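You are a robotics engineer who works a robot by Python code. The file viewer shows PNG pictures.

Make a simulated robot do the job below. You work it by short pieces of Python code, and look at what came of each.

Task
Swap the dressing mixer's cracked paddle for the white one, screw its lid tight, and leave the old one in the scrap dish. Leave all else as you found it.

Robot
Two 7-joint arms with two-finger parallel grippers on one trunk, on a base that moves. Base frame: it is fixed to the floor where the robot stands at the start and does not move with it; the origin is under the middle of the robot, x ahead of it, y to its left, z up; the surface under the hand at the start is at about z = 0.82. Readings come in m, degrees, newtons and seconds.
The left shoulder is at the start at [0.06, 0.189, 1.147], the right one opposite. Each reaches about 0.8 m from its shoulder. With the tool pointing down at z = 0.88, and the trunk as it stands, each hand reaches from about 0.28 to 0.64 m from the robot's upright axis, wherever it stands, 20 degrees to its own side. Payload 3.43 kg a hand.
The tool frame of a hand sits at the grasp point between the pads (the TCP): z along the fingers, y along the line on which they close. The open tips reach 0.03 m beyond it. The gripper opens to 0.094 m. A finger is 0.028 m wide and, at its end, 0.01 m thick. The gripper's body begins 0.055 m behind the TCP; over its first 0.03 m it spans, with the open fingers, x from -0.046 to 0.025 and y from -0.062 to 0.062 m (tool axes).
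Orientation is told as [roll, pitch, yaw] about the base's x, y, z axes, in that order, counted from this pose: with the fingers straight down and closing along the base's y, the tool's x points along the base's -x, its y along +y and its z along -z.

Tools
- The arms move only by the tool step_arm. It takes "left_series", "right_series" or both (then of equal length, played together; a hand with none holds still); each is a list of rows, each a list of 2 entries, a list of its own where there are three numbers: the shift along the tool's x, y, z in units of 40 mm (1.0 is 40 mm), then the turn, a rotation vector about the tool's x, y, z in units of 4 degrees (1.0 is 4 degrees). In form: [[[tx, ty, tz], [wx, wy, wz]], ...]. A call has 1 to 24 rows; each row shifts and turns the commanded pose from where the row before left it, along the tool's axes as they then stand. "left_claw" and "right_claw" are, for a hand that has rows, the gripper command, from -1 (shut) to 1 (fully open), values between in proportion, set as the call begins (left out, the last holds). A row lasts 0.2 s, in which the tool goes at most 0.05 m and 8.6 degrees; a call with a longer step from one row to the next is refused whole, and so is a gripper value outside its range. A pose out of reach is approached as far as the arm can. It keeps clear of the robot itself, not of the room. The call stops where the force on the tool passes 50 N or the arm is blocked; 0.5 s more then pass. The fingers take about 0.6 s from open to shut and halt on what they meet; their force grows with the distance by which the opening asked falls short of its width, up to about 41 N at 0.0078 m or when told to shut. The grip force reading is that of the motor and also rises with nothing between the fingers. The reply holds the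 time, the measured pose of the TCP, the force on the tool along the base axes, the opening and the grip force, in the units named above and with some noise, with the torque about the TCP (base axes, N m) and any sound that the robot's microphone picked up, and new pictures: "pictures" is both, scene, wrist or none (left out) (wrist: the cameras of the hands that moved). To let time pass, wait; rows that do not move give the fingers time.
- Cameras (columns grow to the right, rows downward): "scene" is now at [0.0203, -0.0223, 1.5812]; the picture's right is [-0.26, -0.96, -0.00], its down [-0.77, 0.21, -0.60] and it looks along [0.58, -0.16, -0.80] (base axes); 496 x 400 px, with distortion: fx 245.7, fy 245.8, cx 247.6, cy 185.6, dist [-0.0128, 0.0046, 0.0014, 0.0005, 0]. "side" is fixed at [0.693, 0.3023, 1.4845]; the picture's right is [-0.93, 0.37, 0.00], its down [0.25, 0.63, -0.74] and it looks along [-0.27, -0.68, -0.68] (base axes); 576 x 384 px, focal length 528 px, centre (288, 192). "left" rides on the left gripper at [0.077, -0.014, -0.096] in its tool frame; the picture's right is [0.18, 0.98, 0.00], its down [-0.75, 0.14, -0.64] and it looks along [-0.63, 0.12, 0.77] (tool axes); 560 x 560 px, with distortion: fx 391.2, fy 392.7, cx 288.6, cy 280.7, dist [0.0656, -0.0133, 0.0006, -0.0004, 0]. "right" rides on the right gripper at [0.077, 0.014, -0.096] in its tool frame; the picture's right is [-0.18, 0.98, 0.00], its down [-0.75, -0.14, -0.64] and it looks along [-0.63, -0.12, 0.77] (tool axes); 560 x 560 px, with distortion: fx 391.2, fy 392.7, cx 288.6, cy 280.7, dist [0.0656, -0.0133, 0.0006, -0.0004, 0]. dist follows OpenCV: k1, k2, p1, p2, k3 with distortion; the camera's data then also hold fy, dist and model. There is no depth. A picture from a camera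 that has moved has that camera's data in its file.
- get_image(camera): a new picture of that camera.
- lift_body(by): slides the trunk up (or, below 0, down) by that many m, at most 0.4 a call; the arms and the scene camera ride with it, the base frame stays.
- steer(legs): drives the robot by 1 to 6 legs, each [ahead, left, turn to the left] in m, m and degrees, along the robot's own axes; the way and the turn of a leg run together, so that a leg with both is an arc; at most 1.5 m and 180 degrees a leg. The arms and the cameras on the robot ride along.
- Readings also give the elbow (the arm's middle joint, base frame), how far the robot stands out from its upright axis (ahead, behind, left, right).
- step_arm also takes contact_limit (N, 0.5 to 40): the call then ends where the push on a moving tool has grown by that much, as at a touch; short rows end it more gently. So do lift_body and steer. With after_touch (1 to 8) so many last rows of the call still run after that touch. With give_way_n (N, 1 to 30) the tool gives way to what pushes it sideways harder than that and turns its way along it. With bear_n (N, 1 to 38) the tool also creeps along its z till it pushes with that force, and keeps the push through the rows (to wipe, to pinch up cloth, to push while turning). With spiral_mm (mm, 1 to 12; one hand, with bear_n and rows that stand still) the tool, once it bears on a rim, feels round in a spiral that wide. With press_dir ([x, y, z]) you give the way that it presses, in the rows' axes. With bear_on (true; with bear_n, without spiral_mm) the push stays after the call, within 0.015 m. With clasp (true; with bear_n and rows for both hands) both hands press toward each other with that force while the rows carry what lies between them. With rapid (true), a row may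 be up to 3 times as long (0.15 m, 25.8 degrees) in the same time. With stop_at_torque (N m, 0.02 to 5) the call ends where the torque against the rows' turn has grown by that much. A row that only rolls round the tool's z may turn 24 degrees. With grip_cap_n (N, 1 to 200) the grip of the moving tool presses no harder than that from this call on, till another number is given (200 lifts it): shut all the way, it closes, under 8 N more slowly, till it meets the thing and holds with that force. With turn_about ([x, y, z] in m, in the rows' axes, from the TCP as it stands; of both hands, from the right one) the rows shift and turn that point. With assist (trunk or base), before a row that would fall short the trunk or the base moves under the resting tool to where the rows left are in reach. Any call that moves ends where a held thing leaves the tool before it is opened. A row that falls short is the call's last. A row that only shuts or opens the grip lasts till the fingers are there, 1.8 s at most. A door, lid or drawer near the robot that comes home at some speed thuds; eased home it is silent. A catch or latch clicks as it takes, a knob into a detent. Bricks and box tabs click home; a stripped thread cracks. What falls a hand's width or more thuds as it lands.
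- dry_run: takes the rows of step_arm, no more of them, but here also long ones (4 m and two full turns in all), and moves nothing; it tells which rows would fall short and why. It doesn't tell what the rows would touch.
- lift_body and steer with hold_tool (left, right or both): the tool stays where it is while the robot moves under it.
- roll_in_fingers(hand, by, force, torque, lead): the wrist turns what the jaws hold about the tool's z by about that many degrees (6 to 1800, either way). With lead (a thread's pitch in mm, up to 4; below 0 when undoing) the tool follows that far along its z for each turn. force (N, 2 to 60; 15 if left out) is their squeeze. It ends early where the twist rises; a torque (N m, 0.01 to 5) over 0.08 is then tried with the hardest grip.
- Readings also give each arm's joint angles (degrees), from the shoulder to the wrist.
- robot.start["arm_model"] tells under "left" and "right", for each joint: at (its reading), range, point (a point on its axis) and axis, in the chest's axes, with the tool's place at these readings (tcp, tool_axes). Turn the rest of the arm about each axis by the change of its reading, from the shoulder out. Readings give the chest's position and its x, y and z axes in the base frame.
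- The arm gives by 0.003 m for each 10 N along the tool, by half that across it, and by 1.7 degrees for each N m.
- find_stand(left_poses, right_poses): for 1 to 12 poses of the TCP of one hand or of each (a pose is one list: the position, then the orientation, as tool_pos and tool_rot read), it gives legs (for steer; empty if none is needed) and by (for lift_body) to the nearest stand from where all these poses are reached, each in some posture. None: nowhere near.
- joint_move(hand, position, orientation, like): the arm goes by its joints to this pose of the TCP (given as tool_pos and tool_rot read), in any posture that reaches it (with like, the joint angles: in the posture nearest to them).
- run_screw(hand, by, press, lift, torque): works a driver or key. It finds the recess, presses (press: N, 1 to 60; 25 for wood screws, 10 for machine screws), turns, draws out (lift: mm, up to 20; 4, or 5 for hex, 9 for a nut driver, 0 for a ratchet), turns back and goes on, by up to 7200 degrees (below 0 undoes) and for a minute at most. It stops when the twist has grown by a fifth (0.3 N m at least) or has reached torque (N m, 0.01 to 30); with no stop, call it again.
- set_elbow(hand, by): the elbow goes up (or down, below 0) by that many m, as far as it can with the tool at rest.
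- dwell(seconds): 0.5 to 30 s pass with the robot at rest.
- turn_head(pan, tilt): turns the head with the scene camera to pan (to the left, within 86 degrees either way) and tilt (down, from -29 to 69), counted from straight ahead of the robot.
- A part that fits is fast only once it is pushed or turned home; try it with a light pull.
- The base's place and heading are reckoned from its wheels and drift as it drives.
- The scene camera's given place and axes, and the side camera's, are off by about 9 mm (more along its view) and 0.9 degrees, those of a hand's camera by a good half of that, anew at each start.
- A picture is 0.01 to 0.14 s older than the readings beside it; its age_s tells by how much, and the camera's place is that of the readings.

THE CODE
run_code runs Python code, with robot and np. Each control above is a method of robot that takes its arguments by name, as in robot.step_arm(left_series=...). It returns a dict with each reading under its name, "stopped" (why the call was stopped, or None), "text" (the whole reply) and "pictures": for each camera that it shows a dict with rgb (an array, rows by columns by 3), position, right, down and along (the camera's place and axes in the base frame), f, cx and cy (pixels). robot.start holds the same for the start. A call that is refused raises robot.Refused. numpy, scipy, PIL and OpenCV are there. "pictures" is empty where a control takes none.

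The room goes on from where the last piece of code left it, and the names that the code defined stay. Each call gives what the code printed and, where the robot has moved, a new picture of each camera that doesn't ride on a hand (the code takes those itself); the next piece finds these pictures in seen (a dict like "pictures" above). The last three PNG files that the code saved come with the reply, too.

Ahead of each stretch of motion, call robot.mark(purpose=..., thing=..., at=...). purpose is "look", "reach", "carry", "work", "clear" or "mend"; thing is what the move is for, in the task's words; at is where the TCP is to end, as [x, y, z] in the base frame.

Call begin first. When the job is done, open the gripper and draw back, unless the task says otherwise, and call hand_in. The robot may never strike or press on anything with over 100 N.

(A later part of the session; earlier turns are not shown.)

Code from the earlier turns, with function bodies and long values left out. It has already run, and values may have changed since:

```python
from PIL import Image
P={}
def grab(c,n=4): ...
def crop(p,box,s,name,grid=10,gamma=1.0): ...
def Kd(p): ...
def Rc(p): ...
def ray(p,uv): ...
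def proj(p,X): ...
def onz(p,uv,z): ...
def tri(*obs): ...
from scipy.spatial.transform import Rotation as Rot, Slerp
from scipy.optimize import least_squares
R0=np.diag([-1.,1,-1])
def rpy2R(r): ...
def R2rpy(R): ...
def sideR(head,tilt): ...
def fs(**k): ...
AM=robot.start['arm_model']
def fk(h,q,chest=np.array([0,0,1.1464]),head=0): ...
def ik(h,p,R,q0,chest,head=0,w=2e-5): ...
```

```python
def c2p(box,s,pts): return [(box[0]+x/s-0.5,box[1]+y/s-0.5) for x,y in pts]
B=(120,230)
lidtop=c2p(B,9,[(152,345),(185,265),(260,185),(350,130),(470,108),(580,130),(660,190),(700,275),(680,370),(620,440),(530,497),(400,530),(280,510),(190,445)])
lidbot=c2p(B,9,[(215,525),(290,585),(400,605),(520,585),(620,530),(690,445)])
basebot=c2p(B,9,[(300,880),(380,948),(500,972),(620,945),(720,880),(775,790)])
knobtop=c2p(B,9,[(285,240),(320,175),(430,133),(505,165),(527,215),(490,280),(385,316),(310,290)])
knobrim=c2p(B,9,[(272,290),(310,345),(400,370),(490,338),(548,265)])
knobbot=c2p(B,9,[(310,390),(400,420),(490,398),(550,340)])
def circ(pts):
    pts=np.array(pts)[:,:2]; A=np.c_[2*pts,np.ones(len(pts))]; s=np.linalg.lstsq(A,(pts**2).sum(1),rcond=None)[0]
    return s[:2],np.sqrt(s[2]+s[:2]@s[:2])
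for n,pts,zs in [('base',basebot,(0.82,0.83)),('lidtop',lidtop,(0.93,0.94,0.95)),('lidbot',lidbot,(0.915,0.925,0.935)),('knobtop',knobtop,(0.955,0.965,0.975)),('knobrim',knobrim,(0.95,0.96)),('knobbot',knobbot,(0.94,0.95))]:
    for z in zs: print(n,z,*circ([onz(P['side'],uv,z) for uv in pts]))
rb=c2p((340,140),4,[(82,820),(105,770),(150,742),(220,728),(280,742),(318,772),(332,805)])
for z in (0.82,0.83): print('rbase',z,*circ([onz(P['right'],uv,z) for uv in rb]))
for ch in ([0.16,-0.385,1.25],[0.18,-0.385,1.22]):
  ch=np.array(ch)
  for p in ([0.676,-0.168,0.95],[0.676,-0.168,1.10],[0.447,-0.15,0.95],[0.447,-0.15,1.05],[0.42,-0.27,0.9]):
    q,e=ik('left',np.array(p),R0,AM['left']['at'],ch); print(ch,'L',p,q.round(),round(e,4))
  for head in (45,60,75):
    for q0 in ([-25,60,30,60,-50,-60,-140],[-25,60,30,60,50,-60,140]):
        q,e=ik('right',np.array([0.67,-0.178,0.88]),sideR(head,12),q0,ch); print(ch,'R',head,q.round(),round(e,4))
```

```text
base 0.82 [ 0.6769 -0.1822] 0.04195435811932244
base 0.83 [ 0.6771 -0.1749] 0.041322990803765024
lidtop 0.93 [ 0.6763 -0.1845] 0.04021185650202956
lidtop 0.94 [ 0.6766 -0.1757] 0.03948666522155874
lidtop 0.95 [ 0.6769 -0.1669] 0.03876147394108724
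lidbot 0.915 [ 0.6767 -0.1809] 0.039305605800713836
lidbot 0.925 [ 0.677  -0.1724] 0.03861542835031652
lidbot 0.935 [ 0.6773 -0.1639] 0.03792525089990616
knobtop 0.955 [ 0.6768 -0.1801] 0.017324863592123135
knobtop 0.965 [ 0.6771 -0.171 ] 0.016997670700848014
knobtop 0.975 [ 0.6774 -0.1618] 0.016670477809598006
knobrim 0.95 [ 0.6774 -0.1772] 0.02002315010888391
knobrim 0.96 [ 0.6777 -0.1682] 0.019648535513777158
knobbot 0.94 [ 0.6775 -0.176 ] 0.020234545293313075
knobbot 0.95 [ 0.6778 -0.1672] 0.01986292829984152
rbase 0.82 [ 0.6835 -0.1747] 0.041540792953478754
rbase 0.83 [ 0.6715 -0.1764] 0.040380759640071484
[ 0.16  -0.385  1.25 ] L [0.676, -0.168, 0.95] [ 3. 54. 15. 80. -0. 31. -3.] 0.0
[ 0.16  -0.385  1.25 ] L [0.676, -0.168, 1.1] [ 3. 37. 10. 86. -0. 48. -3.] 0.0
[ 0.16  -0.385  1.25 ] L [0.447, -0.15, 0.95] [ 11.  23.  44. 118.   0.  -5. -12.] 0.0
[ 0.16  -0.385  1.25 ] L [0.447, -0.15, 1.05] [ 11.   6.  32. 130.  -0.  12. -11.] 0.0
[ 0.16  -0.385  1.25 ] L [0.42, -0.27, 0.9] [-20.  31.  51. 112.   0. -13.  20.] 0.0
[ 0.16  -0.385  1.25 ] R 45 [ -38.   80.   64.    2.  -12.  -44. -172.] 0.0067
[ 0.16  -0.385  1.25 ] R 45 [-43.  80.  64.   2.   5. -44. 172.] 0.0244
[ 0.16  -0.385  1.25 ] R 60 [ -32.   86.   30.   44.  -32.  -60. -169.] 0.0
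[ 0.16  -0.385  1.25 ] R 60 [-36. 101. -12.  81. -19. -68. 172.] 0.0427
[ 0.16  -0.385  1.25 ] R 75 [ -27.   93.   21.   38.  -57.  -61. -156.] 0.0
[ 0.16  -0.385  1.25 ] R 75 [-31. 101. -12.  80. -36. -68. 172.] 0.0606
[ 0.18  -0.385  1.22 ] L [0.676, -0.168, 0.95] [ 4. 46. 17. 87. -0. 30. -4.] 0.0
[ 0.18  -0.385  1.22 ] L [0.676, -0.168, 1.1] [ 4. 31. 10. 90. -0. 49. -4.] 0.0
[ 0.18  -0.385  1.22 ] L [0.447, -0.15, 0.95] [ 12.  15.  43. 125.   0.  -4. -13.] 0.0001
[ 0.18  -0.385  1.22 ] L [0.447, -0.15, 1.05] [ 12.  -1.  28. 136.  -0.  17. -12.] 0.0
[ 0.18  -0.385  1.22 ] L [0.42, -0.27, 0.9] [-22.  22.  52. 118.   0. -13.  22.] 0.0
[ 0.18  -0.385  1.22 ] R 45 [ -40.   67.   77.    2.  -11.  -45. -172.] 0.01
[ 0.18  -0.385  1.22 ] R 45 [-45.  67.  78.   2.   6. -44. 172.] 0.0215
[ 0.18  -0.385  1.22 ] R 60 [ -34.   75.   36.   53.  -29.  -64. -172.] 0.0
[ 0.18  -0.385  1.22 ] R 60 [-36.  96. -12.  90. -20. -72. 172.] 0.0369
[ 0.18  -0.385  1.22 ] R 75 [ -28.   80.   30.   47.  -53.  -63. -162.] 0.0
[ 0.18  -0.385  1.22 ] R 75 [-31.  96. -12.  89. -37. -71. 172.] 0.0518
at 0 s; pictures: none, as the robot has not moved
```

```python
def show(r):
    print('stopped:',r['stopped'])
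    for k in r:
        if k in('text','pictures','stopped','chest axes','head pan, tilt','stands out'): continue
        print(' ',k,r[k])
robot.mark(purpose='reach',thing='dressing mixer',at=[0.58,-0.341,1.19])
r=robot.steer(legs=[[0.015,-0.37,0],[0.155,-0.015,0]])
print(r['text'])
if not r['stopped']:
    r=robot.lift_body(by=0.09); show(r)
```

```text
t: 3.8
left_tool_pos: [0.5842, -0.3403, 1.0983]
left_tool_rot: [0.1, 0.2, 0.0]
left_ft_force: [0.6, 0.8, -0.1]
left_moment: [0.01, 0.0, 0.0]
left_opening: 0.0939
left_grasp_force: 0.1
left_joint angles: [-22.3, 15.4, 8.2, 101.3, 0.0, 55.2, 22.3]
left_elbow: [0.3577, -0.2481, 1.4317]
right_tool_pos: [0.504, -0.6329, 1.0803]
right_tool_rot: [0.1, 0.3, 0.1]
right_ft_force: [0.0, -0.1, -0.9]
right_moment: [0.0, 0.0, -0.02]
right_opening: 0.0938
right_grasp_force: 0.1
right_joint angles: [12.5, -2.2, 14.2, 123.0, 0.0, 45.1, -12.5]
right_elbow: [0.2903, -0.5862, 1.4549]
trunk travel left (down, up): [-0.719, 0.271]
robot x, y, heading: [0.1728, -0.3831, 0.0]
stands out: [0.464, 0.248, 0.274, 0.311]
chest position: [0.1739, -0.3854, 1.1463]
chest axes: [[1.0, 0.0003, -0.0024], [-0.0003, 1.0, 0.0007], [0.0024, -0.0007, 1.0]]
head pan, tilt: [-15.3, 53.2]
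stopped: None
  t 5.5
  left_tool_pos [0.5824, -0.3414, 1.1898]
  left_tool_rot [0.1, 0.2, 0.0]
  left_ft_force [0.5, 0.2, -0.4]
  left_moment [0.02, 0.01, -0.02]
  left_opening 0.0939
  left_grasp_force 0.0
  left_joint angles [-22.3, 16.1, 7.0, 101.8, 0.0, 55.2, 22.3]
  left_elbow [0.3561, -0.2462, 1.5207]
  right_tool_pos [0.502, -0.634, 1.1702]
  right_tool_rot [0.1, 0.3, 0.1]
  right_ft_force [0.3, -0.9, 0.5]
  right_moment [0.03, -0.02, 0.02]
  right_opening 0.0938
  right_grasp_force 0.1
  right_joint angles [12.4, -2.1, 14.0, 123.0, 0.0, 45.2, -12.4]
  right_elbow [0.2888, -0.5857, 1.5408]
  trunk travel left (down, up) [-0.809, 0.181]
  robot x, y, heading [0.1726, -0.3831, 0.0]
  chest position [0.1718, -0.3857, 1.2362]
at 5 s; pictures: scene, side
```

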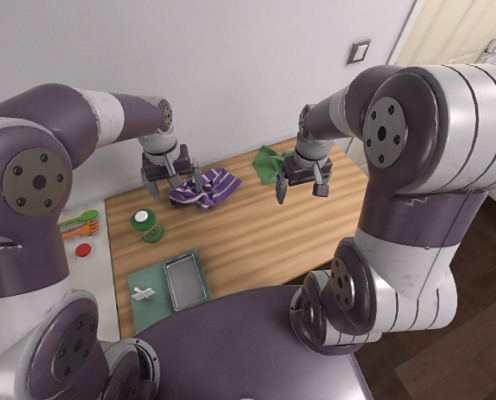

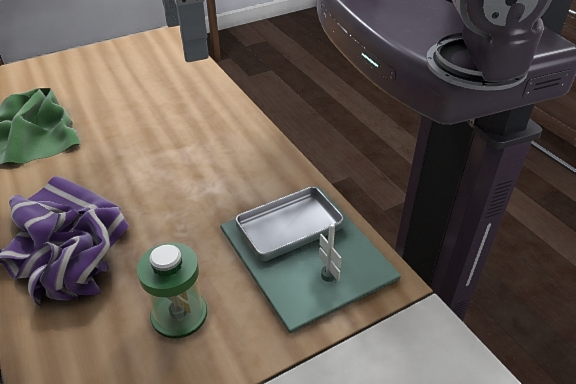

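```python
S=r
g=robot.get_image(camera='left'); print(g.keys()); print(g['text'])
V=[]
def snap(cams=('left','right','side','scene'),n=4):
    d={c:grab(c,n) for c in cams}; d['S']={k:v for k,v in S.items() if k!='pictures'}; V.append(d); print('view',len(V)-1); return d
def full(p,name,gamma=1): crop(p,(0,0,p['rgb'].shape[1],p['rgb'].shape[0]),2,name,grid=40,gamma=gamma)
v=snap()
full(v['left'],'c1.png');full(v['right'],'c2.png');crop(v['scene'],(100,190,230,330),7,'c3.png')
```

```text
dict_keys(['stopped', 'text', 'taken', 'pictures'])
taken
view 0
at 5 s; pictures: c1.png, c2.png, c3.png
```

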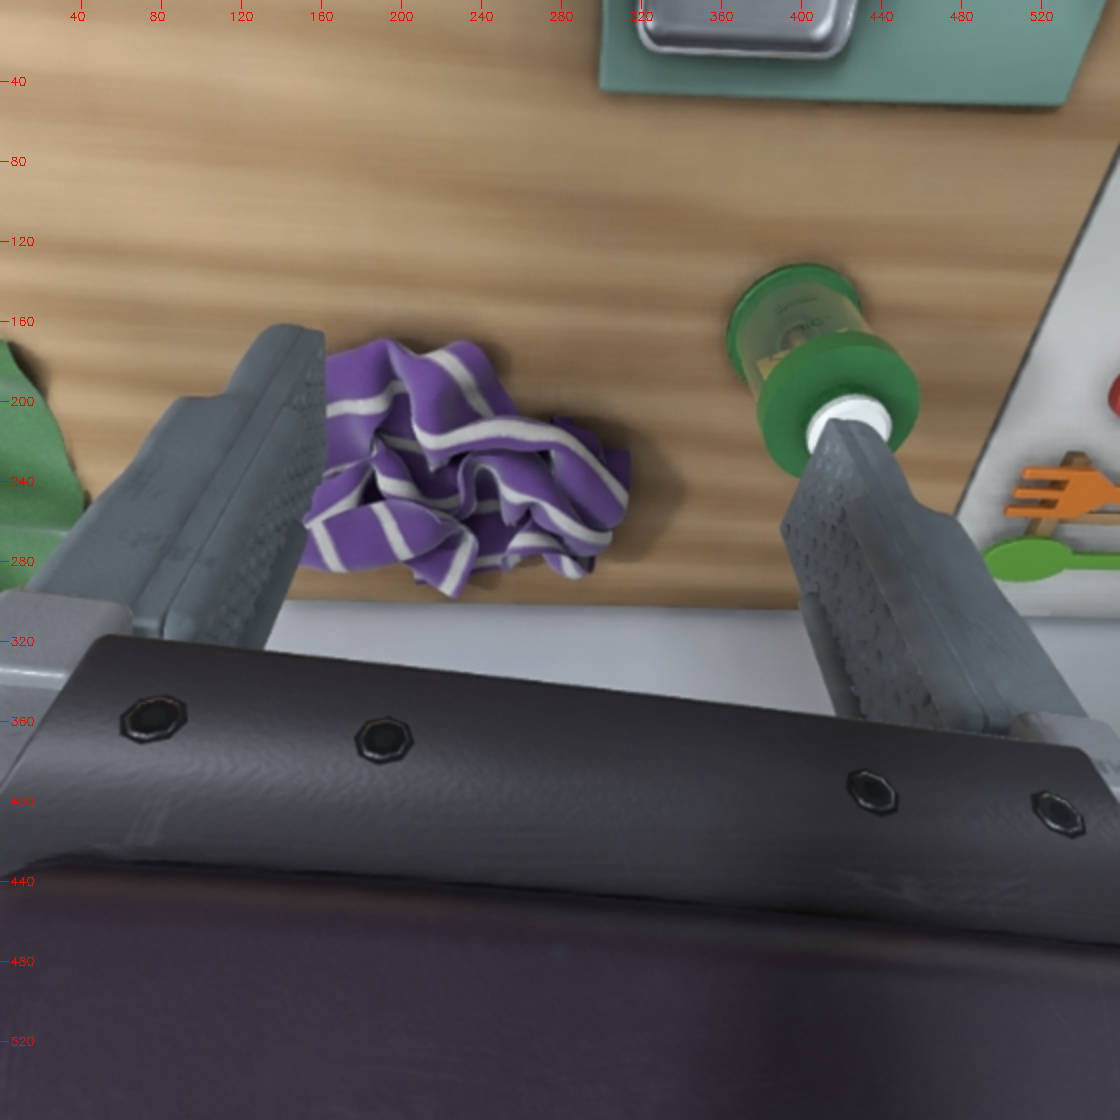

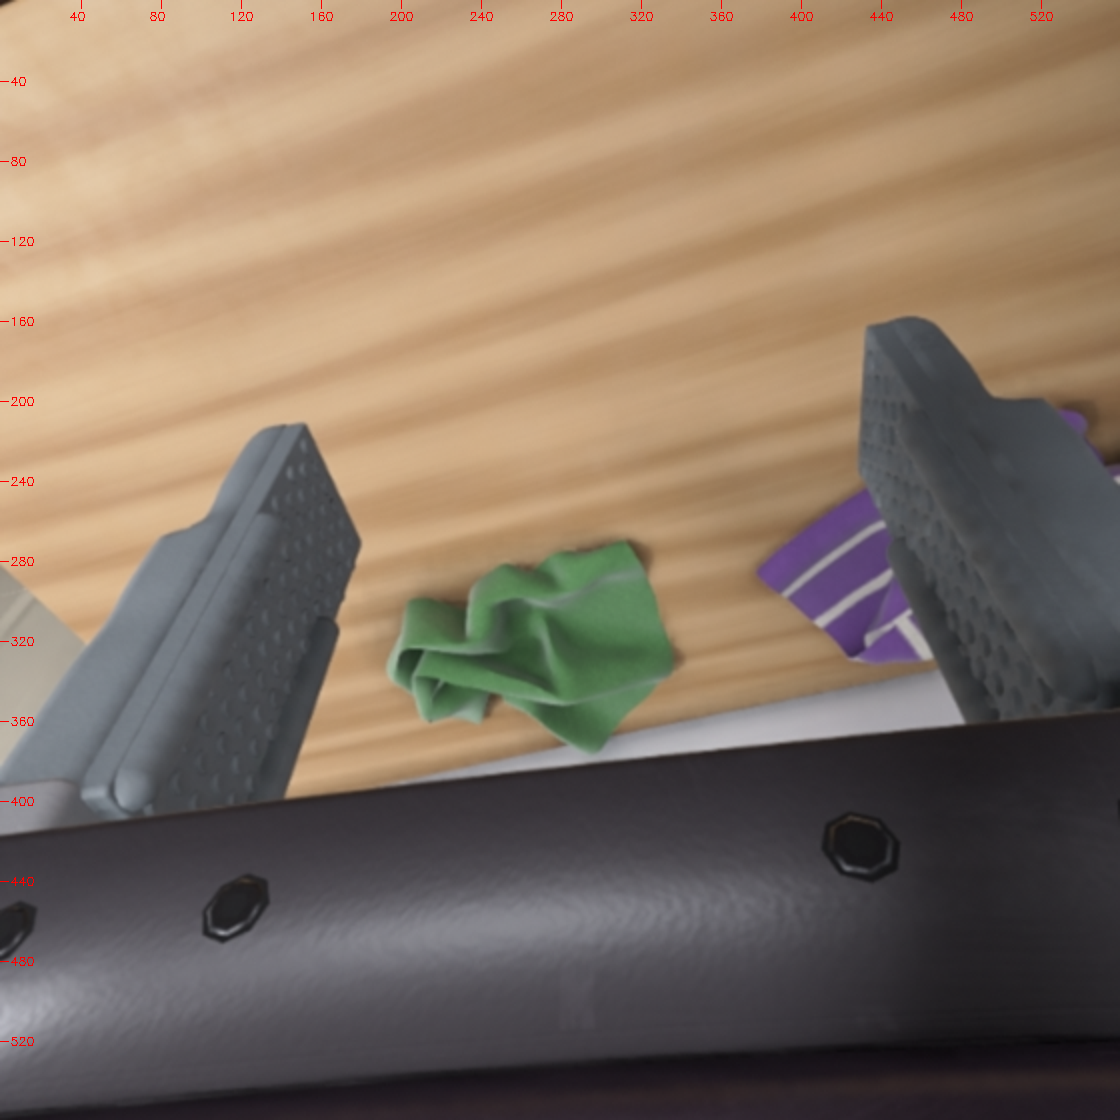

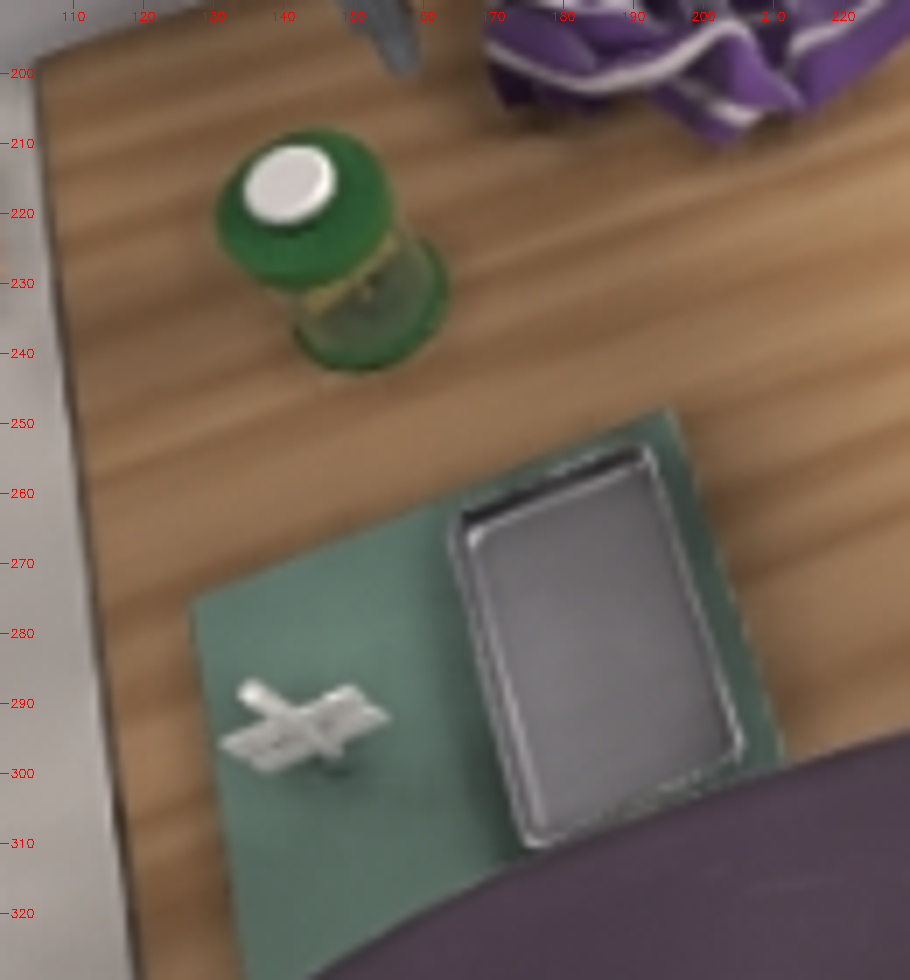

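```python
def tool(S,h): return np.array(S[h+'_tool_pos']),rpy2R(S[h+'_tool_rot'])
for h in ('left','right'):
    p,R=tool(S,h); c=V[0][h]
    print(h,R.T@(c['position']-p),(R.T@Rc(c)).T)
    for pt in [(0.014,-0.047,0.03),(-0.014,-0.047,0.03),(0.014,0.047,0.03),(-0.014,0.047,0.03)]:
        print(pt,proj(c,p+R@np.array(pt)))
def multi(items,name):
    ims=[]
    for p,box,s in items:
        crop(p,box,s,'/tmp/t.png',gamma=0.75); ims.append(np.array(Image.open('/tmp/t.png')))
    H=max(i.shape[0] for i in ims)
    Image.fromarray(np.hstack([np.pad(i,((0,H-i.shape[0]),(0,0),(0,0))) for i in ims])).save(name)
multi([(P['left'],(120,150,180,280),8),(P['left'],(380,190,440,310),8)],'c1.png')
multi([(V[0]['right'],(125,200,185,330),8),(V[0]['right'],(420,150,480,280),8)],'c2.png')
crop(V[0]['left'],(350,120,470,250),8,'c3.png',gamma=0.8)
```

```text
left [ 0.0747 -0.0133 -0.0964] [[ 0.1837  0.983   0.0007]
 [-0.7529  0.1411 -0.6429]
 [-0.6321  0.1176  0.766 ]]
(0.014, -0.047, 0.03) [155.1878 158.7044]
(-0.014, -0.047, 0.03) [157.9809 229.7346]
(0.014, 0.047, 0.03) [422.3982 205.5441]
(-0.014, 0.047, 0.03) [394.4299 266.1279]
right [ 0.0761  0.0158 -0.0976] [[-0.1859  0.9826  0.0001]
 [-0.7518 -0.1422 -0.6438]
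 [-0.6326 -0.1197  0.7652]]
(0.014, -0.047, 0.03) [151.3919 207.8903]
(-0.014, -0.047, 0.03) [179.58   267.3826]
(0.014, 0.047, 0.03) [414.001  161.7553]
(-0.014, 0.047, 0.03) [412.3897 231.3404]
at 5 s; pictures: t.png, c2.png, c3.png
```

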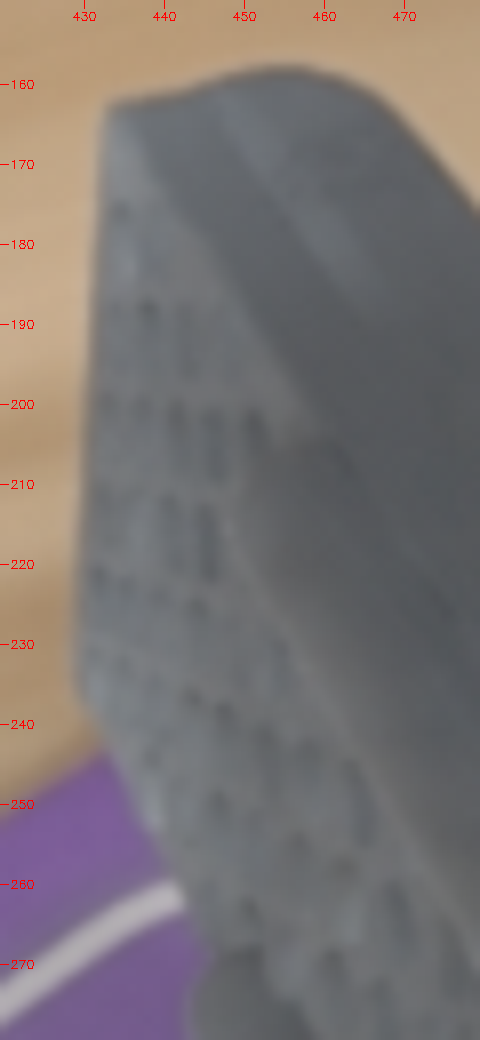

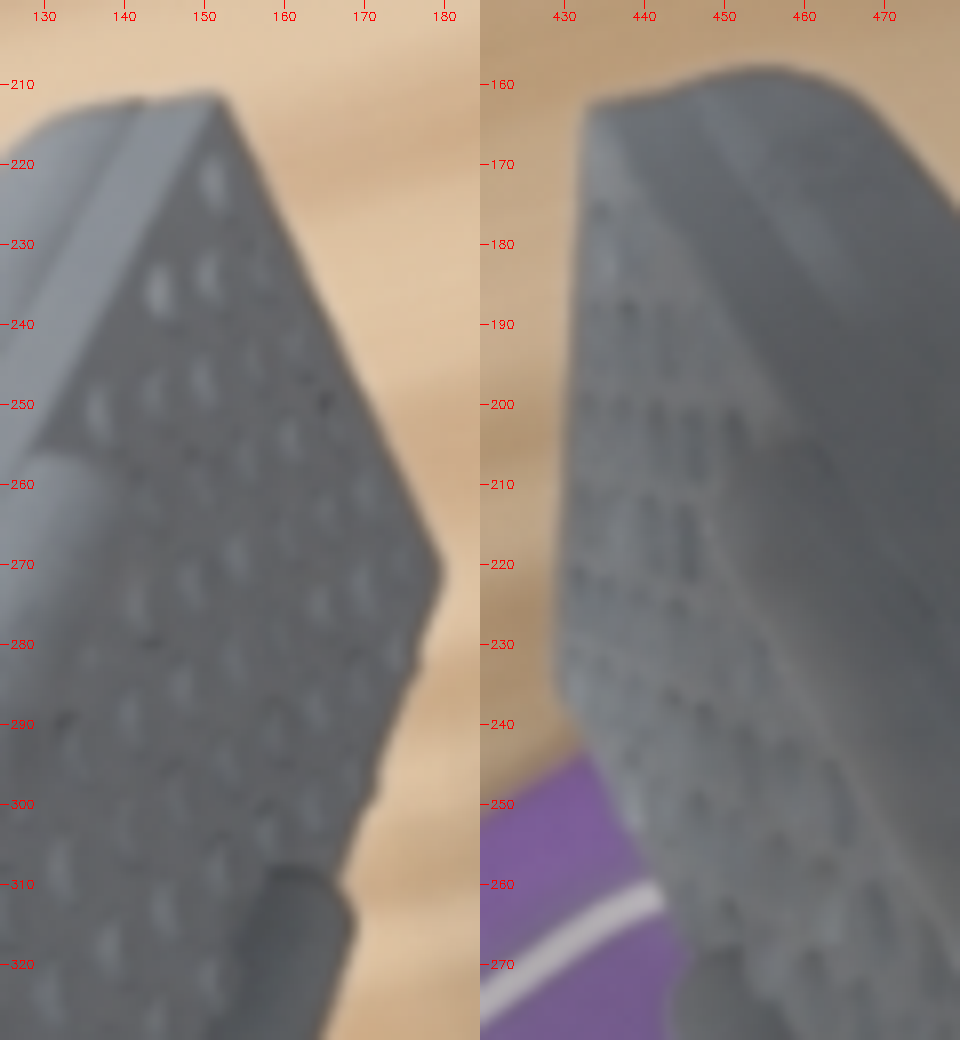

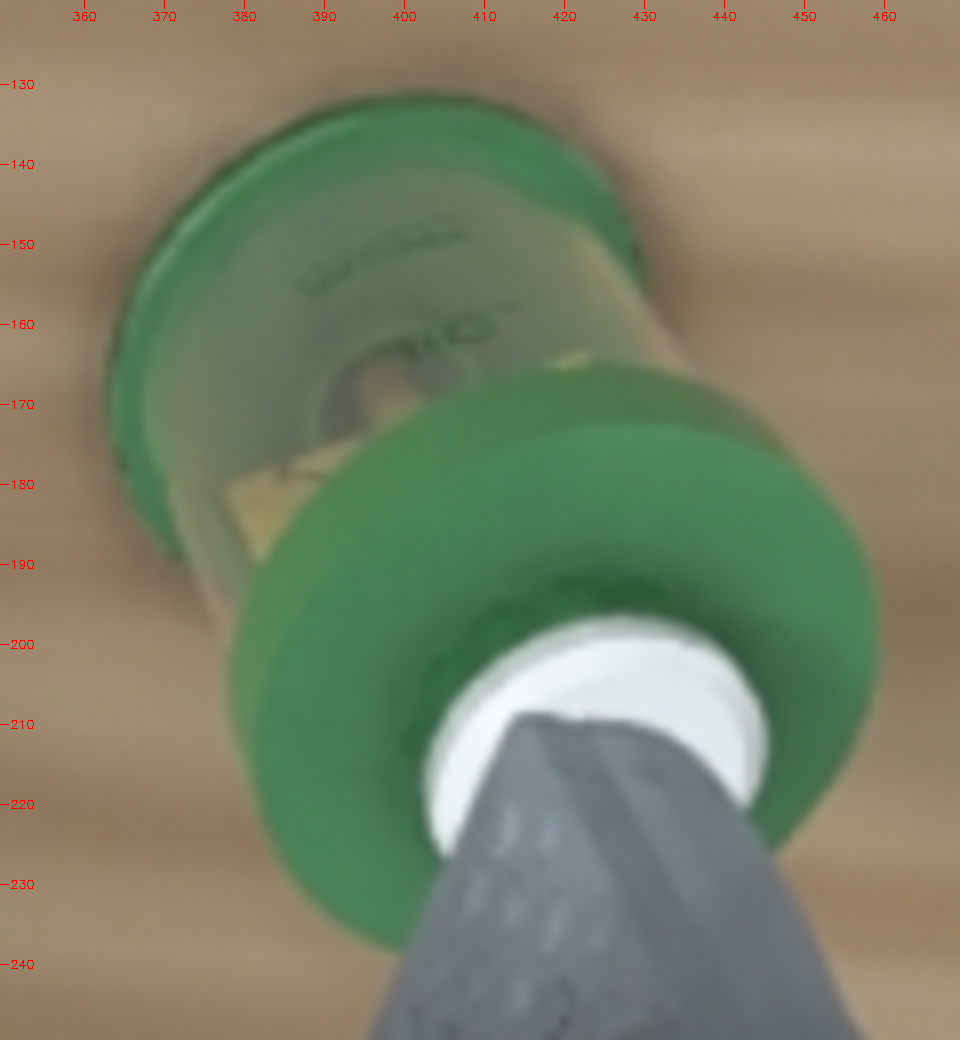

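```python
def multi(items,name,gamma=0.75):
    ims=[]
    for p,box,s in items:
        crop(p,box,s,'/tmp/t.bmp',gamma=gamma); ims.append(np.array(Image.open('/tmp/t.bmp')))
    H=max(i.shape[0] for i in ims)
    Image.fromarray(np.hstack([np.pad(i,((0,H-i.shape[0]),(0,0),(0,0))) for i in ims])).save(name)
multi([(P['left'],(120,150,180,280),8),(P['left'],(380,190,440,310),8)],'c1.png')
for i in range(4):
    p=robot.get_image(camera='left')['pictures']['left']; print(p['position'],p['along'],p['right'])
print(V[0]['side']['position'],V[0]['side']['along'])
```

```text
[ 0.508  -0.3549  1.2864] [ 0.6294  0.1189 -0.768 ] [-0.1837  0.983   0.0017]
[ 0.508  -0.3549  1.2864] [ 0.6294  0.1189 -0.768 ] [-0.1837  0.983   0.0017]
[ 0.508  -0.3549  1.2864] [ 0.6294  0.1189 -0.768 ] [-0.1837  0.983   0.0017]
[ 0.508  -0.3549  1.2864] [ 0.6294  0.1189 -0.768 ] [-0.1837  0.983   0.0017]
[0.693  0.3023 1.4845] [-0.2702 -0.6846 -0.677 ]
at 5 s; pictures: c1.png
```

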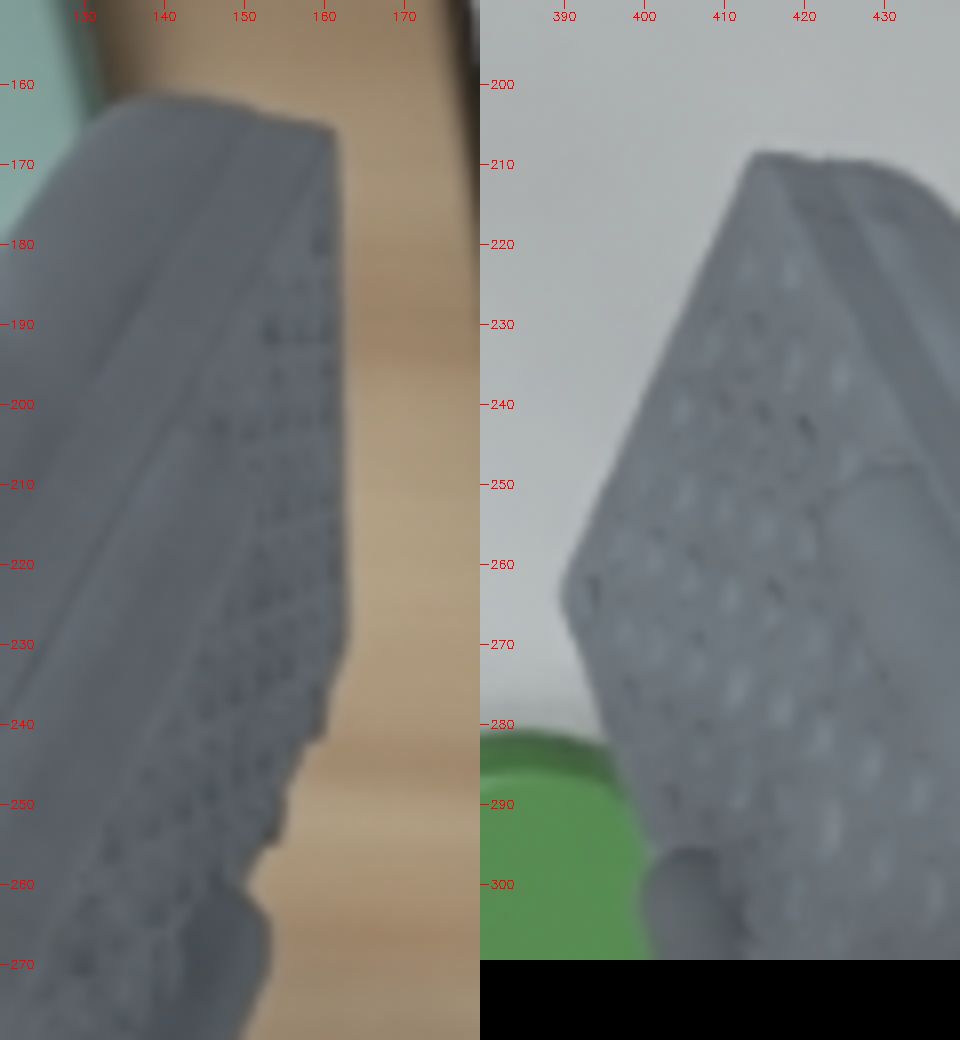

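```python
def nomcam(h):
    s=1 if h=='left' else -1; a=np.radians(10.6); t=np.radians(40)
    al=np.array([-np.sin(t)*np.cos(a),s*np.sin(t)*np.sin(a),np.cos(t)]); ri=np.array([s*np.sin(a),np.cos(a),0])
    return np.array([0.0769,-s*0.0143,-0.0963]),np.array([ri,np.cross(al,ri),al]).T
def ortho(R):
    u,_,vt=np.linalg.svd(R); return u@vt
def cor(p,d):
    R=ortho(Rc(p)); q=dict(p); q['position']=np.array(p['position'])+R@d[:3]
    R2=R@Rot.from_rotvec(d[3:]).as_matrix(); q['right'],q['down'],q['along']=R2.T; return q
def toolcam(h):
    t,R=nomcam(h); q={k:v for k,v in P[h].items()}; q['position']=t; q['right'],q['down'],q['along']=R.T; return q
def toolfrom(p,h):
    t,R=nomcam(h); Rt=ortho(Rc(p))@R.T; return np.array(p['position'])-Rt@t,Rt
tips={'left':[(161.5,165.3),(163.1,230),(414,208.3),(389.3,263.8)],'right':[(152,210.8),(180.2,271),(432.6,162.4),(428.7,236)]}
scr={'left':[(0,(76,358.5)),(1,(191.5,369.5)),(2,(436,395.5)),(3,(528.5,406.5))],'right':[(1,(117.5,453.5)),(2,(430,423))]}
def selfres(dl,dr,g):
    w,zt,xs,zs,y1,y2,hw=g; out=[]
    for h,d in (('left',dl),('right',dr)):
        c=cor(toolcam(h),d)
        out+=list(((proj(c,np.array([(w,-hw,zt),(-w,-hw,zt),(w,hw,zt),(-w,hw,zt)]))-tips[h])/0.7).ravel())
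        for i,uv in scr[h]: out+=list((proj(c,np.array([xs,[-y2,-y1,y1,y2][i],zs]))-uv)/1.0)
        out+=list(d[:3]/[0.003,0.003,0.007])+list(d[3:]/np.radians(0.4))
    out+=[(w-0.014)/0.001,(zt-0.03)/0.0005,(hw-0.047)/0.0003]
    return out
g0=[0.014,0.03,0.02,-0.06,0.02,0.04,0.047]
s=least_squares(lambda x:selfres(x[:6],x[6:12],x[12:]),np.r_[np.zeros(12),g0],x_scale=0.001)
print(s.x[:3],np.degrees(s.x[3:6]),s.x[6:9],np.degrees(s.x[9:12]),s.x[12:]); print(s.fun.round(1))
D={'left':s.x[:6],'right':s.x[6:12],'side':np.zeros(6),'scene':np.zeros(6)}; G=s.x[12:]
B=(350,120)
l0base=c2p(B,8,[(140,510),(104,400),(130,280),(210,180),(310,117),(420,91),(520,110),(600,170)])
l0lidtop=c2p(B,8,[(400,952),(310,895),(252,790),(870,570),(880,660),(850,760),(790,835)])
l0lidbot=c2p(B,8,[(232,640),(290,510),(400,412),(500,372),(600,358),(700,385)])
c=cor(V[0]['left'],D['left'])
for n,pts,zs in [('base',l0base,(0.82,0.83)),('lidtop',l0lidtop,(0.93,0.94)),('lidbot',l0lidbot,(0.915,0.925))]:
    for z in zs: print(n,z,*circ([onz(c,uv,z) for uv in pts]))
print(tri((c,(530.5,52)),(cor(P['left'],D['left']),(134,183))),tri((c,(530.5,52)),(P['side'],(290,330))))
print(tri((cor(P['right'],D['right']),(415,193)),(cor(P['left'],D['left']),(32,68))))
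```

```text
[-0.001   0.0024 -0.0059] [-0.0055  0.5542  0.3547] [-0.0019 -0.0013  0.008 ] [-0.0995  0.1333 -0.2053] [ 0.0136  0.03    0.025  -0.0627  0.0209  0.0382  0.047 ]
[-0.  -0.4  0.1  0.6  0.5 -0.4 -0.1  0.3  0.1 -0.  -0.  -0.2 -0.6  0.1  0.1  0.2 -0.3  0.8 -0.8 -0.   1.4  0.9 -0.  -0.3  0.4  0.8  0.4  1.1 -0.5 -1.6 -0.3
 -0.1  0.1 -0.  -0.6 -0.4  1.1 -0.2  0.3 -0.5 -0.4  0.   0. ]
base 0.82 [ 0.683  -0.1797] 0.04109369909290705
base 0.83 [ 0.6792 -0.1834] 0.040223938779462405
lidtop 0.93 [ 0.6826 -0.179 ] 0.03962848602349191
lidtop 0.94 [ 0.6777 -0.1839] 0.03853520056166369
lidbot 0.915 [ 0.6798 -0.1823] 0.037586832987602785
lidbot 0.925 [ 0.6752 -0.1869] 0.03659108021050974
(array([ 0.5443, -0.0885,  0.8227]), [array([-0. , -0.8]), array([0.3, 0.7])]) (array([ 0.5401, -0.0899,  0.8285]), [array([ 4. , -4.8]), array([-3.2,  0.4])])
(array([ 0.4477, -0.1548,  0.8415]), [array([ 0.2, -0.9]), array([-0.3,  1. ])])
at 5 s; pictures: none, as the robot has not moved
```

```python
def now(h): return toolfrom(robot.get_image(camera=h)['pictures'][h],h)
def rows_from(start,poses):
    p,R=start; out=[]
    for p2,R2 in poses:
        out.append([(R.T@(np.array(p2)-p)/0.04).tolist(),(np.degrees(Rot.from_matrix(R.T@R2).as_rotvec())/4).tolist()]); p,R=np.array(p2),R2
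    return out
def rmax(rows): return round(max(np.linalg.norm(r[0]) for r in rows)*0.04,4),round(max(np.linalg.norm(r[1]) for r in rows)*4,1)
def ease(n,a=0.25):
    t=(np.arange(n)+0.5)/n; w=np.minimum(1,np.minimum(t,1-t)/a+0.15); return np.cumsum(w)/w.sum()
def down(yaw): return rpy2R([0,0,yaw])
M=np.array([0.681,-0.181]); RH=sideR(72,12)
pg=np.array([M[0],M[1],0.874])-RH[:,2]*0.012
ppre=pg-RH[:,2]*0.085
chest=np.array(S['chest position']); q0=np.array(S['right_joint angles'])
q1,e=ik('right',ppre,RH,[-25,70,30,60,-50,-60,-150],chest); print(q1.round(),e)
print(ik('right',pg,RH,q1,chest))
sr=now('right'); sl=now('left')
a=fk('right',q0,chest); print(a[0]-sr[0])
ts=ease(24,0.15)
pr=[]
for t in ts:
    p,R,pts=fk('right',q0+(q1-q0)*t,chest); p=p+(sr[0]-a[0])*(1-t); pr.append((p,R))
    print(p,R[:,2],pts[5],(p+R@[0.077,0,-0.096]))
pr[-1]=(ppre,RH)
pl=[(sl[0]+(np.array([M[0],M[1],1.025])-sl[0])*t,down(-155*t)) for t in ts]
rr=rows_from(sr,pr); rl=rows_from(sl,pl); print(rmax(rr),rmax(rl))
print(robot.dry_run(left_series=rl,right_series=rr)['text'])
```

```text
[ -17.   73.   36.   59.  -57.  -72. -170.] 3.6535181876272244e-06
(array([ -26.442 ,   86.565 ,   25.2759,   45.411 ,  -51.7333,  -62.8465, -161.8525]), np.float64(6.101106927180352e-06))
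[-0.0021 -0.0007  0.001 ]
[ 0.5116 -0.6345  1.1684] [ 0.0166 -0.0133 -0.9998] [ 0.5062 -0.6325  1.3743] [ 0.4332 -0.6374  1.2632]
[ 0.5288 -0.6374  1.1622] [ 0.0514 -0.0369 -0.998 ] [ 0.5162 -0.6305  1.3677] [ 0.4479 -0.6462  1.2545]
[ 0.5544 -0.6399  1.1526] [ 0.1056 -0.0662 -0.9922] [ 0.5308 -0.627   1.3569] [ 0.4715 -0.6582  1.2418]
[ 0.5845 -0.6401  1.1411] [ 0.1724 -0.0909 -0.9808] [ 0.5473 -0.6221  1.343 ] [ 0.5017 -0.6697  1.2271]
[ 0.6141 -0.637   1.1291] [ 0.2409 -0.1041 -0.965 ] [ 0.563  -0.6162  1.3277] [ 0.5338 -0.6778  1.213 ]
[ 0.6426 -0.6305  1.1167] [ 0.3094 -0.1052 -0.9451] [ 0.5775 -0.6095  1.3112] [ 0.5672 -0.6819  1.1993]
[ 0.6696 -0.6208  1.1039] [ 0.3765 -0.0938 -0.9217] [ 0.5909 -0.6021  1.2936] [ 0.601  -0.6813  1.1862]
[ 0.6947 -0.6078  1.0907] [ 0.4404 -0.0701 -0.8951] [ 0.603  -0.594   1.2749] [ 0.6343 -0.6759  1.1736]
[ 0.7174 -0.5918  1.077 ] [ 0.4995 -0.0344 -0.8656] [ 0.6137 -0.5852  1.2551] [ 0.6662 -0.6654  1.1613]
[ 0.7373 -0.5729  1.063 ] [ 0.5522  0.0127 -0.8336] [ 0.623  -0.576   1.2345] [ 0.6956 -0.6501  1.1493]
[ 0.754  -0.5515  1.0486] [ 0.5968  0.0702 -0.7993] [ 0.6306 -0.5663  1.213 ] [ 0.7214 -0.6302  1.1374]
[ 0.7671 -0.528   1.0339] [ 0.6321  0.1368 -0.7627] [ 0.6366 -0.5564  1.1908] [ 0.7429 -0.6063  1.1257]
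[ 0.7764 -0.5026  1.0191] [ 0.6569  0.211  -0.7239] [ 0.6408 -0.5462  1.168 ] [ 0.7593 -0.5792  1.1139]
[ 0.7815 -0.476   1.0042] [ 0.6701  0.291  -0.6828] [ 0.6433 -0.536   1.1447] [ 0.7699 -0.5498  1.1021]
[ 0.7823 -0.4487  0.9894] [ 0.6712  0.3748 -0.6395] [ 0.644  -0.5258  1.1209] [ 0.7745 -0.5191  1.09  ]
[ 0.7788 -0.4211  0.9748] [ 0.6599  0.4606 -0.5936] [ 0.6429 -0.5158  1.0969] [ 0.7728 -0.4882  1.0778]
[ 0.7709 -0.3939  0.9606] [ 0.6361  0.5461 -0.5451] [ 0.64   -0.506   1.0727] [ 0.7649 -0.4582  1.0654]
[ 0.7587 -0.3676  0.9469] [ 0.6003  0.6292 -0.4937] [ 0.6353 -0.4967  1.0484] [ 0.7512 -0.43    1.0527]
[ 0.7424 -0.3427  0.9339] [ 0.5533  0.7078 -0.4392] [ 0.6287 -0.4879  1.0242] [ 0.7322 -0.4047  1.0397]
[ 0.7223 -0.3198  0.9217] [ 0.496   0.7801 -0.3814] [ 0.6204 -0.4798  1.0002] [ 0.7085 -0.3829  1.0265]
[ 0.6987 -0.2993  0.9106] [ 0.4299  0.8442 -0.3201] [ 0.6105 -0.4724  0.9764] [ 0.681  -0.3651  1.013 ]
[ 0.6763 -0.2842  0.902 ] [ 0.3685  0.8909 -0.2657] [ 0.6007 -0.4668  0.9566] [ 0.6553 -0.3536  1.0014]
[ 0.6602 -0.2753  0.8967] [ 0.325   0.9179 -0.2277] [ 0.5936 -0.4635  0.9435] [ 0.6371 -0.3477  0.9935]
[ 0.6517 -0.2712  0.8942] [ 0.3023  0.9303 -0.2079] [ 0.5898 -0.4619  0.9369] [ 0.6276 -0.3453  0.9894]
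(np.float64(0.0332), np.float64(12.1)) (np.float64(0.0116), np.float64(7.2))
every row is in reach
at 5 s; pictures: scene, side
```

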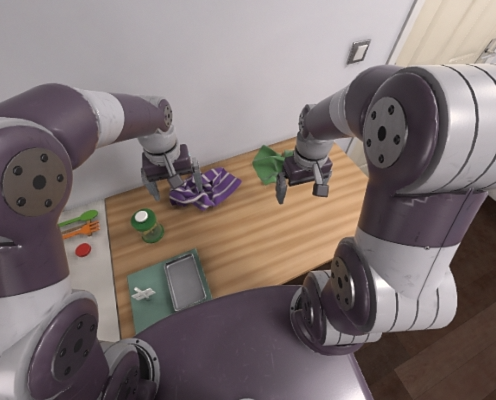

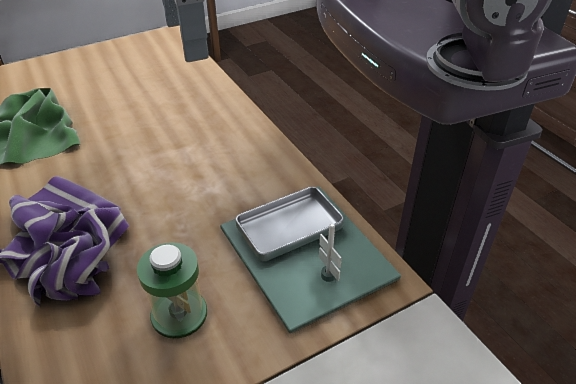

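```python
RH=sideR(78,12)
pg=np.array([M[0],M[1],0.876])-RH[:,2]*0.012
ppre=pg-RH[:,2]*0.08
q1,e=ik('right',ppre,RH,[-25,70,30,60,-50,-60,-150],chest); print(q1.round(),e)
dq=np.array([9,-10,0,12,0,0,0.])
ts=np.r_[0.62*ease(23,0.1),0.62+0.38*ease(15,0.15)]
pr=[]
for t in ts:
    p,R,pts=fk('right',q0+(q1-q0)*t+dq*np.sin(np.pi*t**1.6),chest); p=p+(sr[0]-a[0])*(1-t); pr.append((p,R))
    print(p,R[:,2],pts[5],min((p+R@np.array(c))[2] for c in [(0,.062,.03),(0,-.062,.03),(-.046,0,-.055)]).round(3))
pr[-1]=(ppre,RH)
pl=[(sl[0]+(np.array([M[0],M[1],1.02])-sl[0])*t,down(-155*t)) for t in ts]
rr=rows_from(sr,pr); rl=rows_from(sl,pl); print(rmax(rr),rmax(rl))
print(robot.dry_run(left_series=rows_from(sl,pl[1::2]),right_series=rows_from(sr,pr[1::2]))['text'])
```

```text
[ -16.   78.   31.   54.  -67.  -71. -164.] 3.932358235001545e-06
[ 0.51   -0.6346  1.1693] [ 0.0134 -0.012  -0.9998] [ 0.5052 -0.6329  1.3753] 1.139
[ 0.525  -0.6386  1.1644] [ 0.0448 -0.036  -0.9983] [ 0.5138 -0.6319  1.37  ] 1.132
[ 0.5432 -0.6429  1.1584] [ 0.0851 -0.0626 -0.9944] [ 0.5238 -0.6307  1.3631] 1.123
[ 0.5608 -0.6465  1.1524] [ 0.1263 -0.0851 -0.9883] [ 0.533  -0.6296  1.3559] 1.115
[ 0.578  -0.6492  1.1465] [ 0.1682 -0.1036 -0.9803] [ 0.5417 -0.6286  1.3483] 1.107
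[ 0.5946 -0.6511  1.1406] [ 0.2105 -0.1178 -0.9705] [ 0.5497 -0.6276  1.3404] 1.098
[ 0.6107 -0.6522  1.1348] [ 0.2529 -0.1278 -0.959 ] [ 0.5571 -0.6266  1.3322] 1.09
[ 0.6262 -0.6525  1.1291] [ 0.2952 -0.1333 -0.9461] [ 0.5641 -0.6257  1.3239] 1.082
[ 0.6411 -0.6519  1.1234] [ 0.3369 -0.1345 -0.9319] [ 0.5705 -0.6249  1.3152] 1.074
[ 0.6555 -0.6505  1.1178] [ 0.3779 -0.1313 -0.9165] [ 0.5765 -0.6241  1.3064] 1.066
[ 0.6692 -0.6482  1.1122] [ 0.4179 -0.1236 -0.9   ] [ 0.5821 -0.6234  1.2974] 1.058
[ 0.6823 -0.6449  1.1066] [ 0.4566 -0.1115 -0.8826] [ 0.5873 -0.6226  1.2882] 1.051
[ 0.6948 -0.6408  1.1009] [ 0.4938 -0.0951 -0.8644] [ 0.5922 -0.6218  1.2788] 1.044
[ 0.7066 -0.6356  1.0952] [ 0.5291 -0.0743 -0.8453] [ 0.5969 -0.6209  1.2691] 1.037
[ 0.7177 -0.6295  1.0894] [ 0.5622 -0.0493 -0.8255] [ 0.6013 -0.6198  1.2593] 1.03
[ 0.7282 -0.6223  1.0835] [ 0.593 -0.02  -0.805] [ 0.6056 -0.6186  1.2491] 1.024
[ 0.738  -0.6139  1.0775] [ 0.621   0.0135 -0.7837] [ 0.6097 -0.6171  1.2387] 1.017
[ 0.7471 -0.6044  1.0712] [ 0.646   0.051  -0.7616] [ 0.6137 -0.6152  1.2279] 1.011
[ 0.7555 -0.5936  1.0647] [ 0.6676  0.0924 -0.7388] [ 0.6177 -0.6129  1.2167] 1.005
[ 0.763  -0.5815  1.0579] [ 0.6853  0.1377 -0.7151] [ 0.6217 -0.6101  1.205 ] 0.999
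[ 0.7696 -0.5681  1.0508] [ 0.6988  0.1865 -0.6905] [ 0.6256 -0.6066  1.1928] 0.993
[ 0.7743 -0.5563  1.0448] [ 0.7063  0.2282 -0.6701] [ 0.6287 -0.6034  1.1826] 0.988
[ 0.7761 -0.5506  1.0419] [ 0.7087  0.248  -0.6605] [ 0.6301 -0.6017  1.1778] 0.986
[ 0.7778 -0.5448  1.039 ] [ 0.7104  0.2679 -0.6508] [ 0.6315 -0.6     1.1729] 0.984
[ 0.781  -0.5313  1.0325] [ 0.7114  0.3131 -0.6292] [ 0.6345 -0.5957  1.1619] 0.979
[ 0.7837 -0.5135  1.024 ] [ 0.7076  0.3705 -0.6016] [ 0.638  -0.5897  1.1477] 0.972
[ 0.7848 -0.4944  1.015 ] [ 0.6978  0.4299 -0.5729] [ 0.6413 -0.5827  1.1328] 0.966
[ 0.7843 -0.474   1.0054] [ 0.6816  0.4906 -0.5429] [ 0.6441 -0.5747  1.117 ] 0.959
[ 0.7818 -0.4524  0.9952] [ 0.6584  0.552  -0.5117] [ 0.6464 -0.5657  1.1004] 0.952
[ 0.7771 -0.4298  0.9844] [ 0.6281  0.6132 -0.4791] [ 0.648  -0.5557  1.0829] 0.945
[ 0.77   -0.4066  0.9731] [ 0.5903  0.6733 -0.4452] [ 0.6487 -0.5447  1.0646] 0.937
[ 0.7602 -0.3828  0.9612] [ 0.5451  0.7313 -0.41  ] [ 0.6482 -0.5328  1.0455] 0.929
[ 0.7476 -0.359   0.9488] [ 0.4925  0.7861 -0.3735] [ 0.6464 -0.5202  1.0256] 0.922
[ 0.7319 -0.3356  0.9361] [ 0.4328  0.8366 -0.3358] [ 0.643  -0.5071  1.0052] 0.912
[ 0.7132 -0.313   0.9232] [ 0.3667  0.8817 -0.2969] [ 0.638  -0.4937  0.9843] 0.896
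[ 0.6916 -0.2918  0.9103] [ 0.2948  0.9204 -0.2569] [ 0.6311 -0.4804  0.9631] 0.88
[ 0.6719 -0.2758  0.8998] [ 0.2326  0.9466 -0.2234] [ 0.6242 -0.4698  0.9458] 0.867
[ 0.6623 -0.269   0.8951] [ 0.2034  0.9568 -0.2079] [ 0.6206 -0.4651  0.9379] 0.862
(np.float64(0.033), np.float64(7.4)) (np.float64(0.0073), np.float64(4.5))
every row is in reach
at 5 s; pictures: scene, side
```

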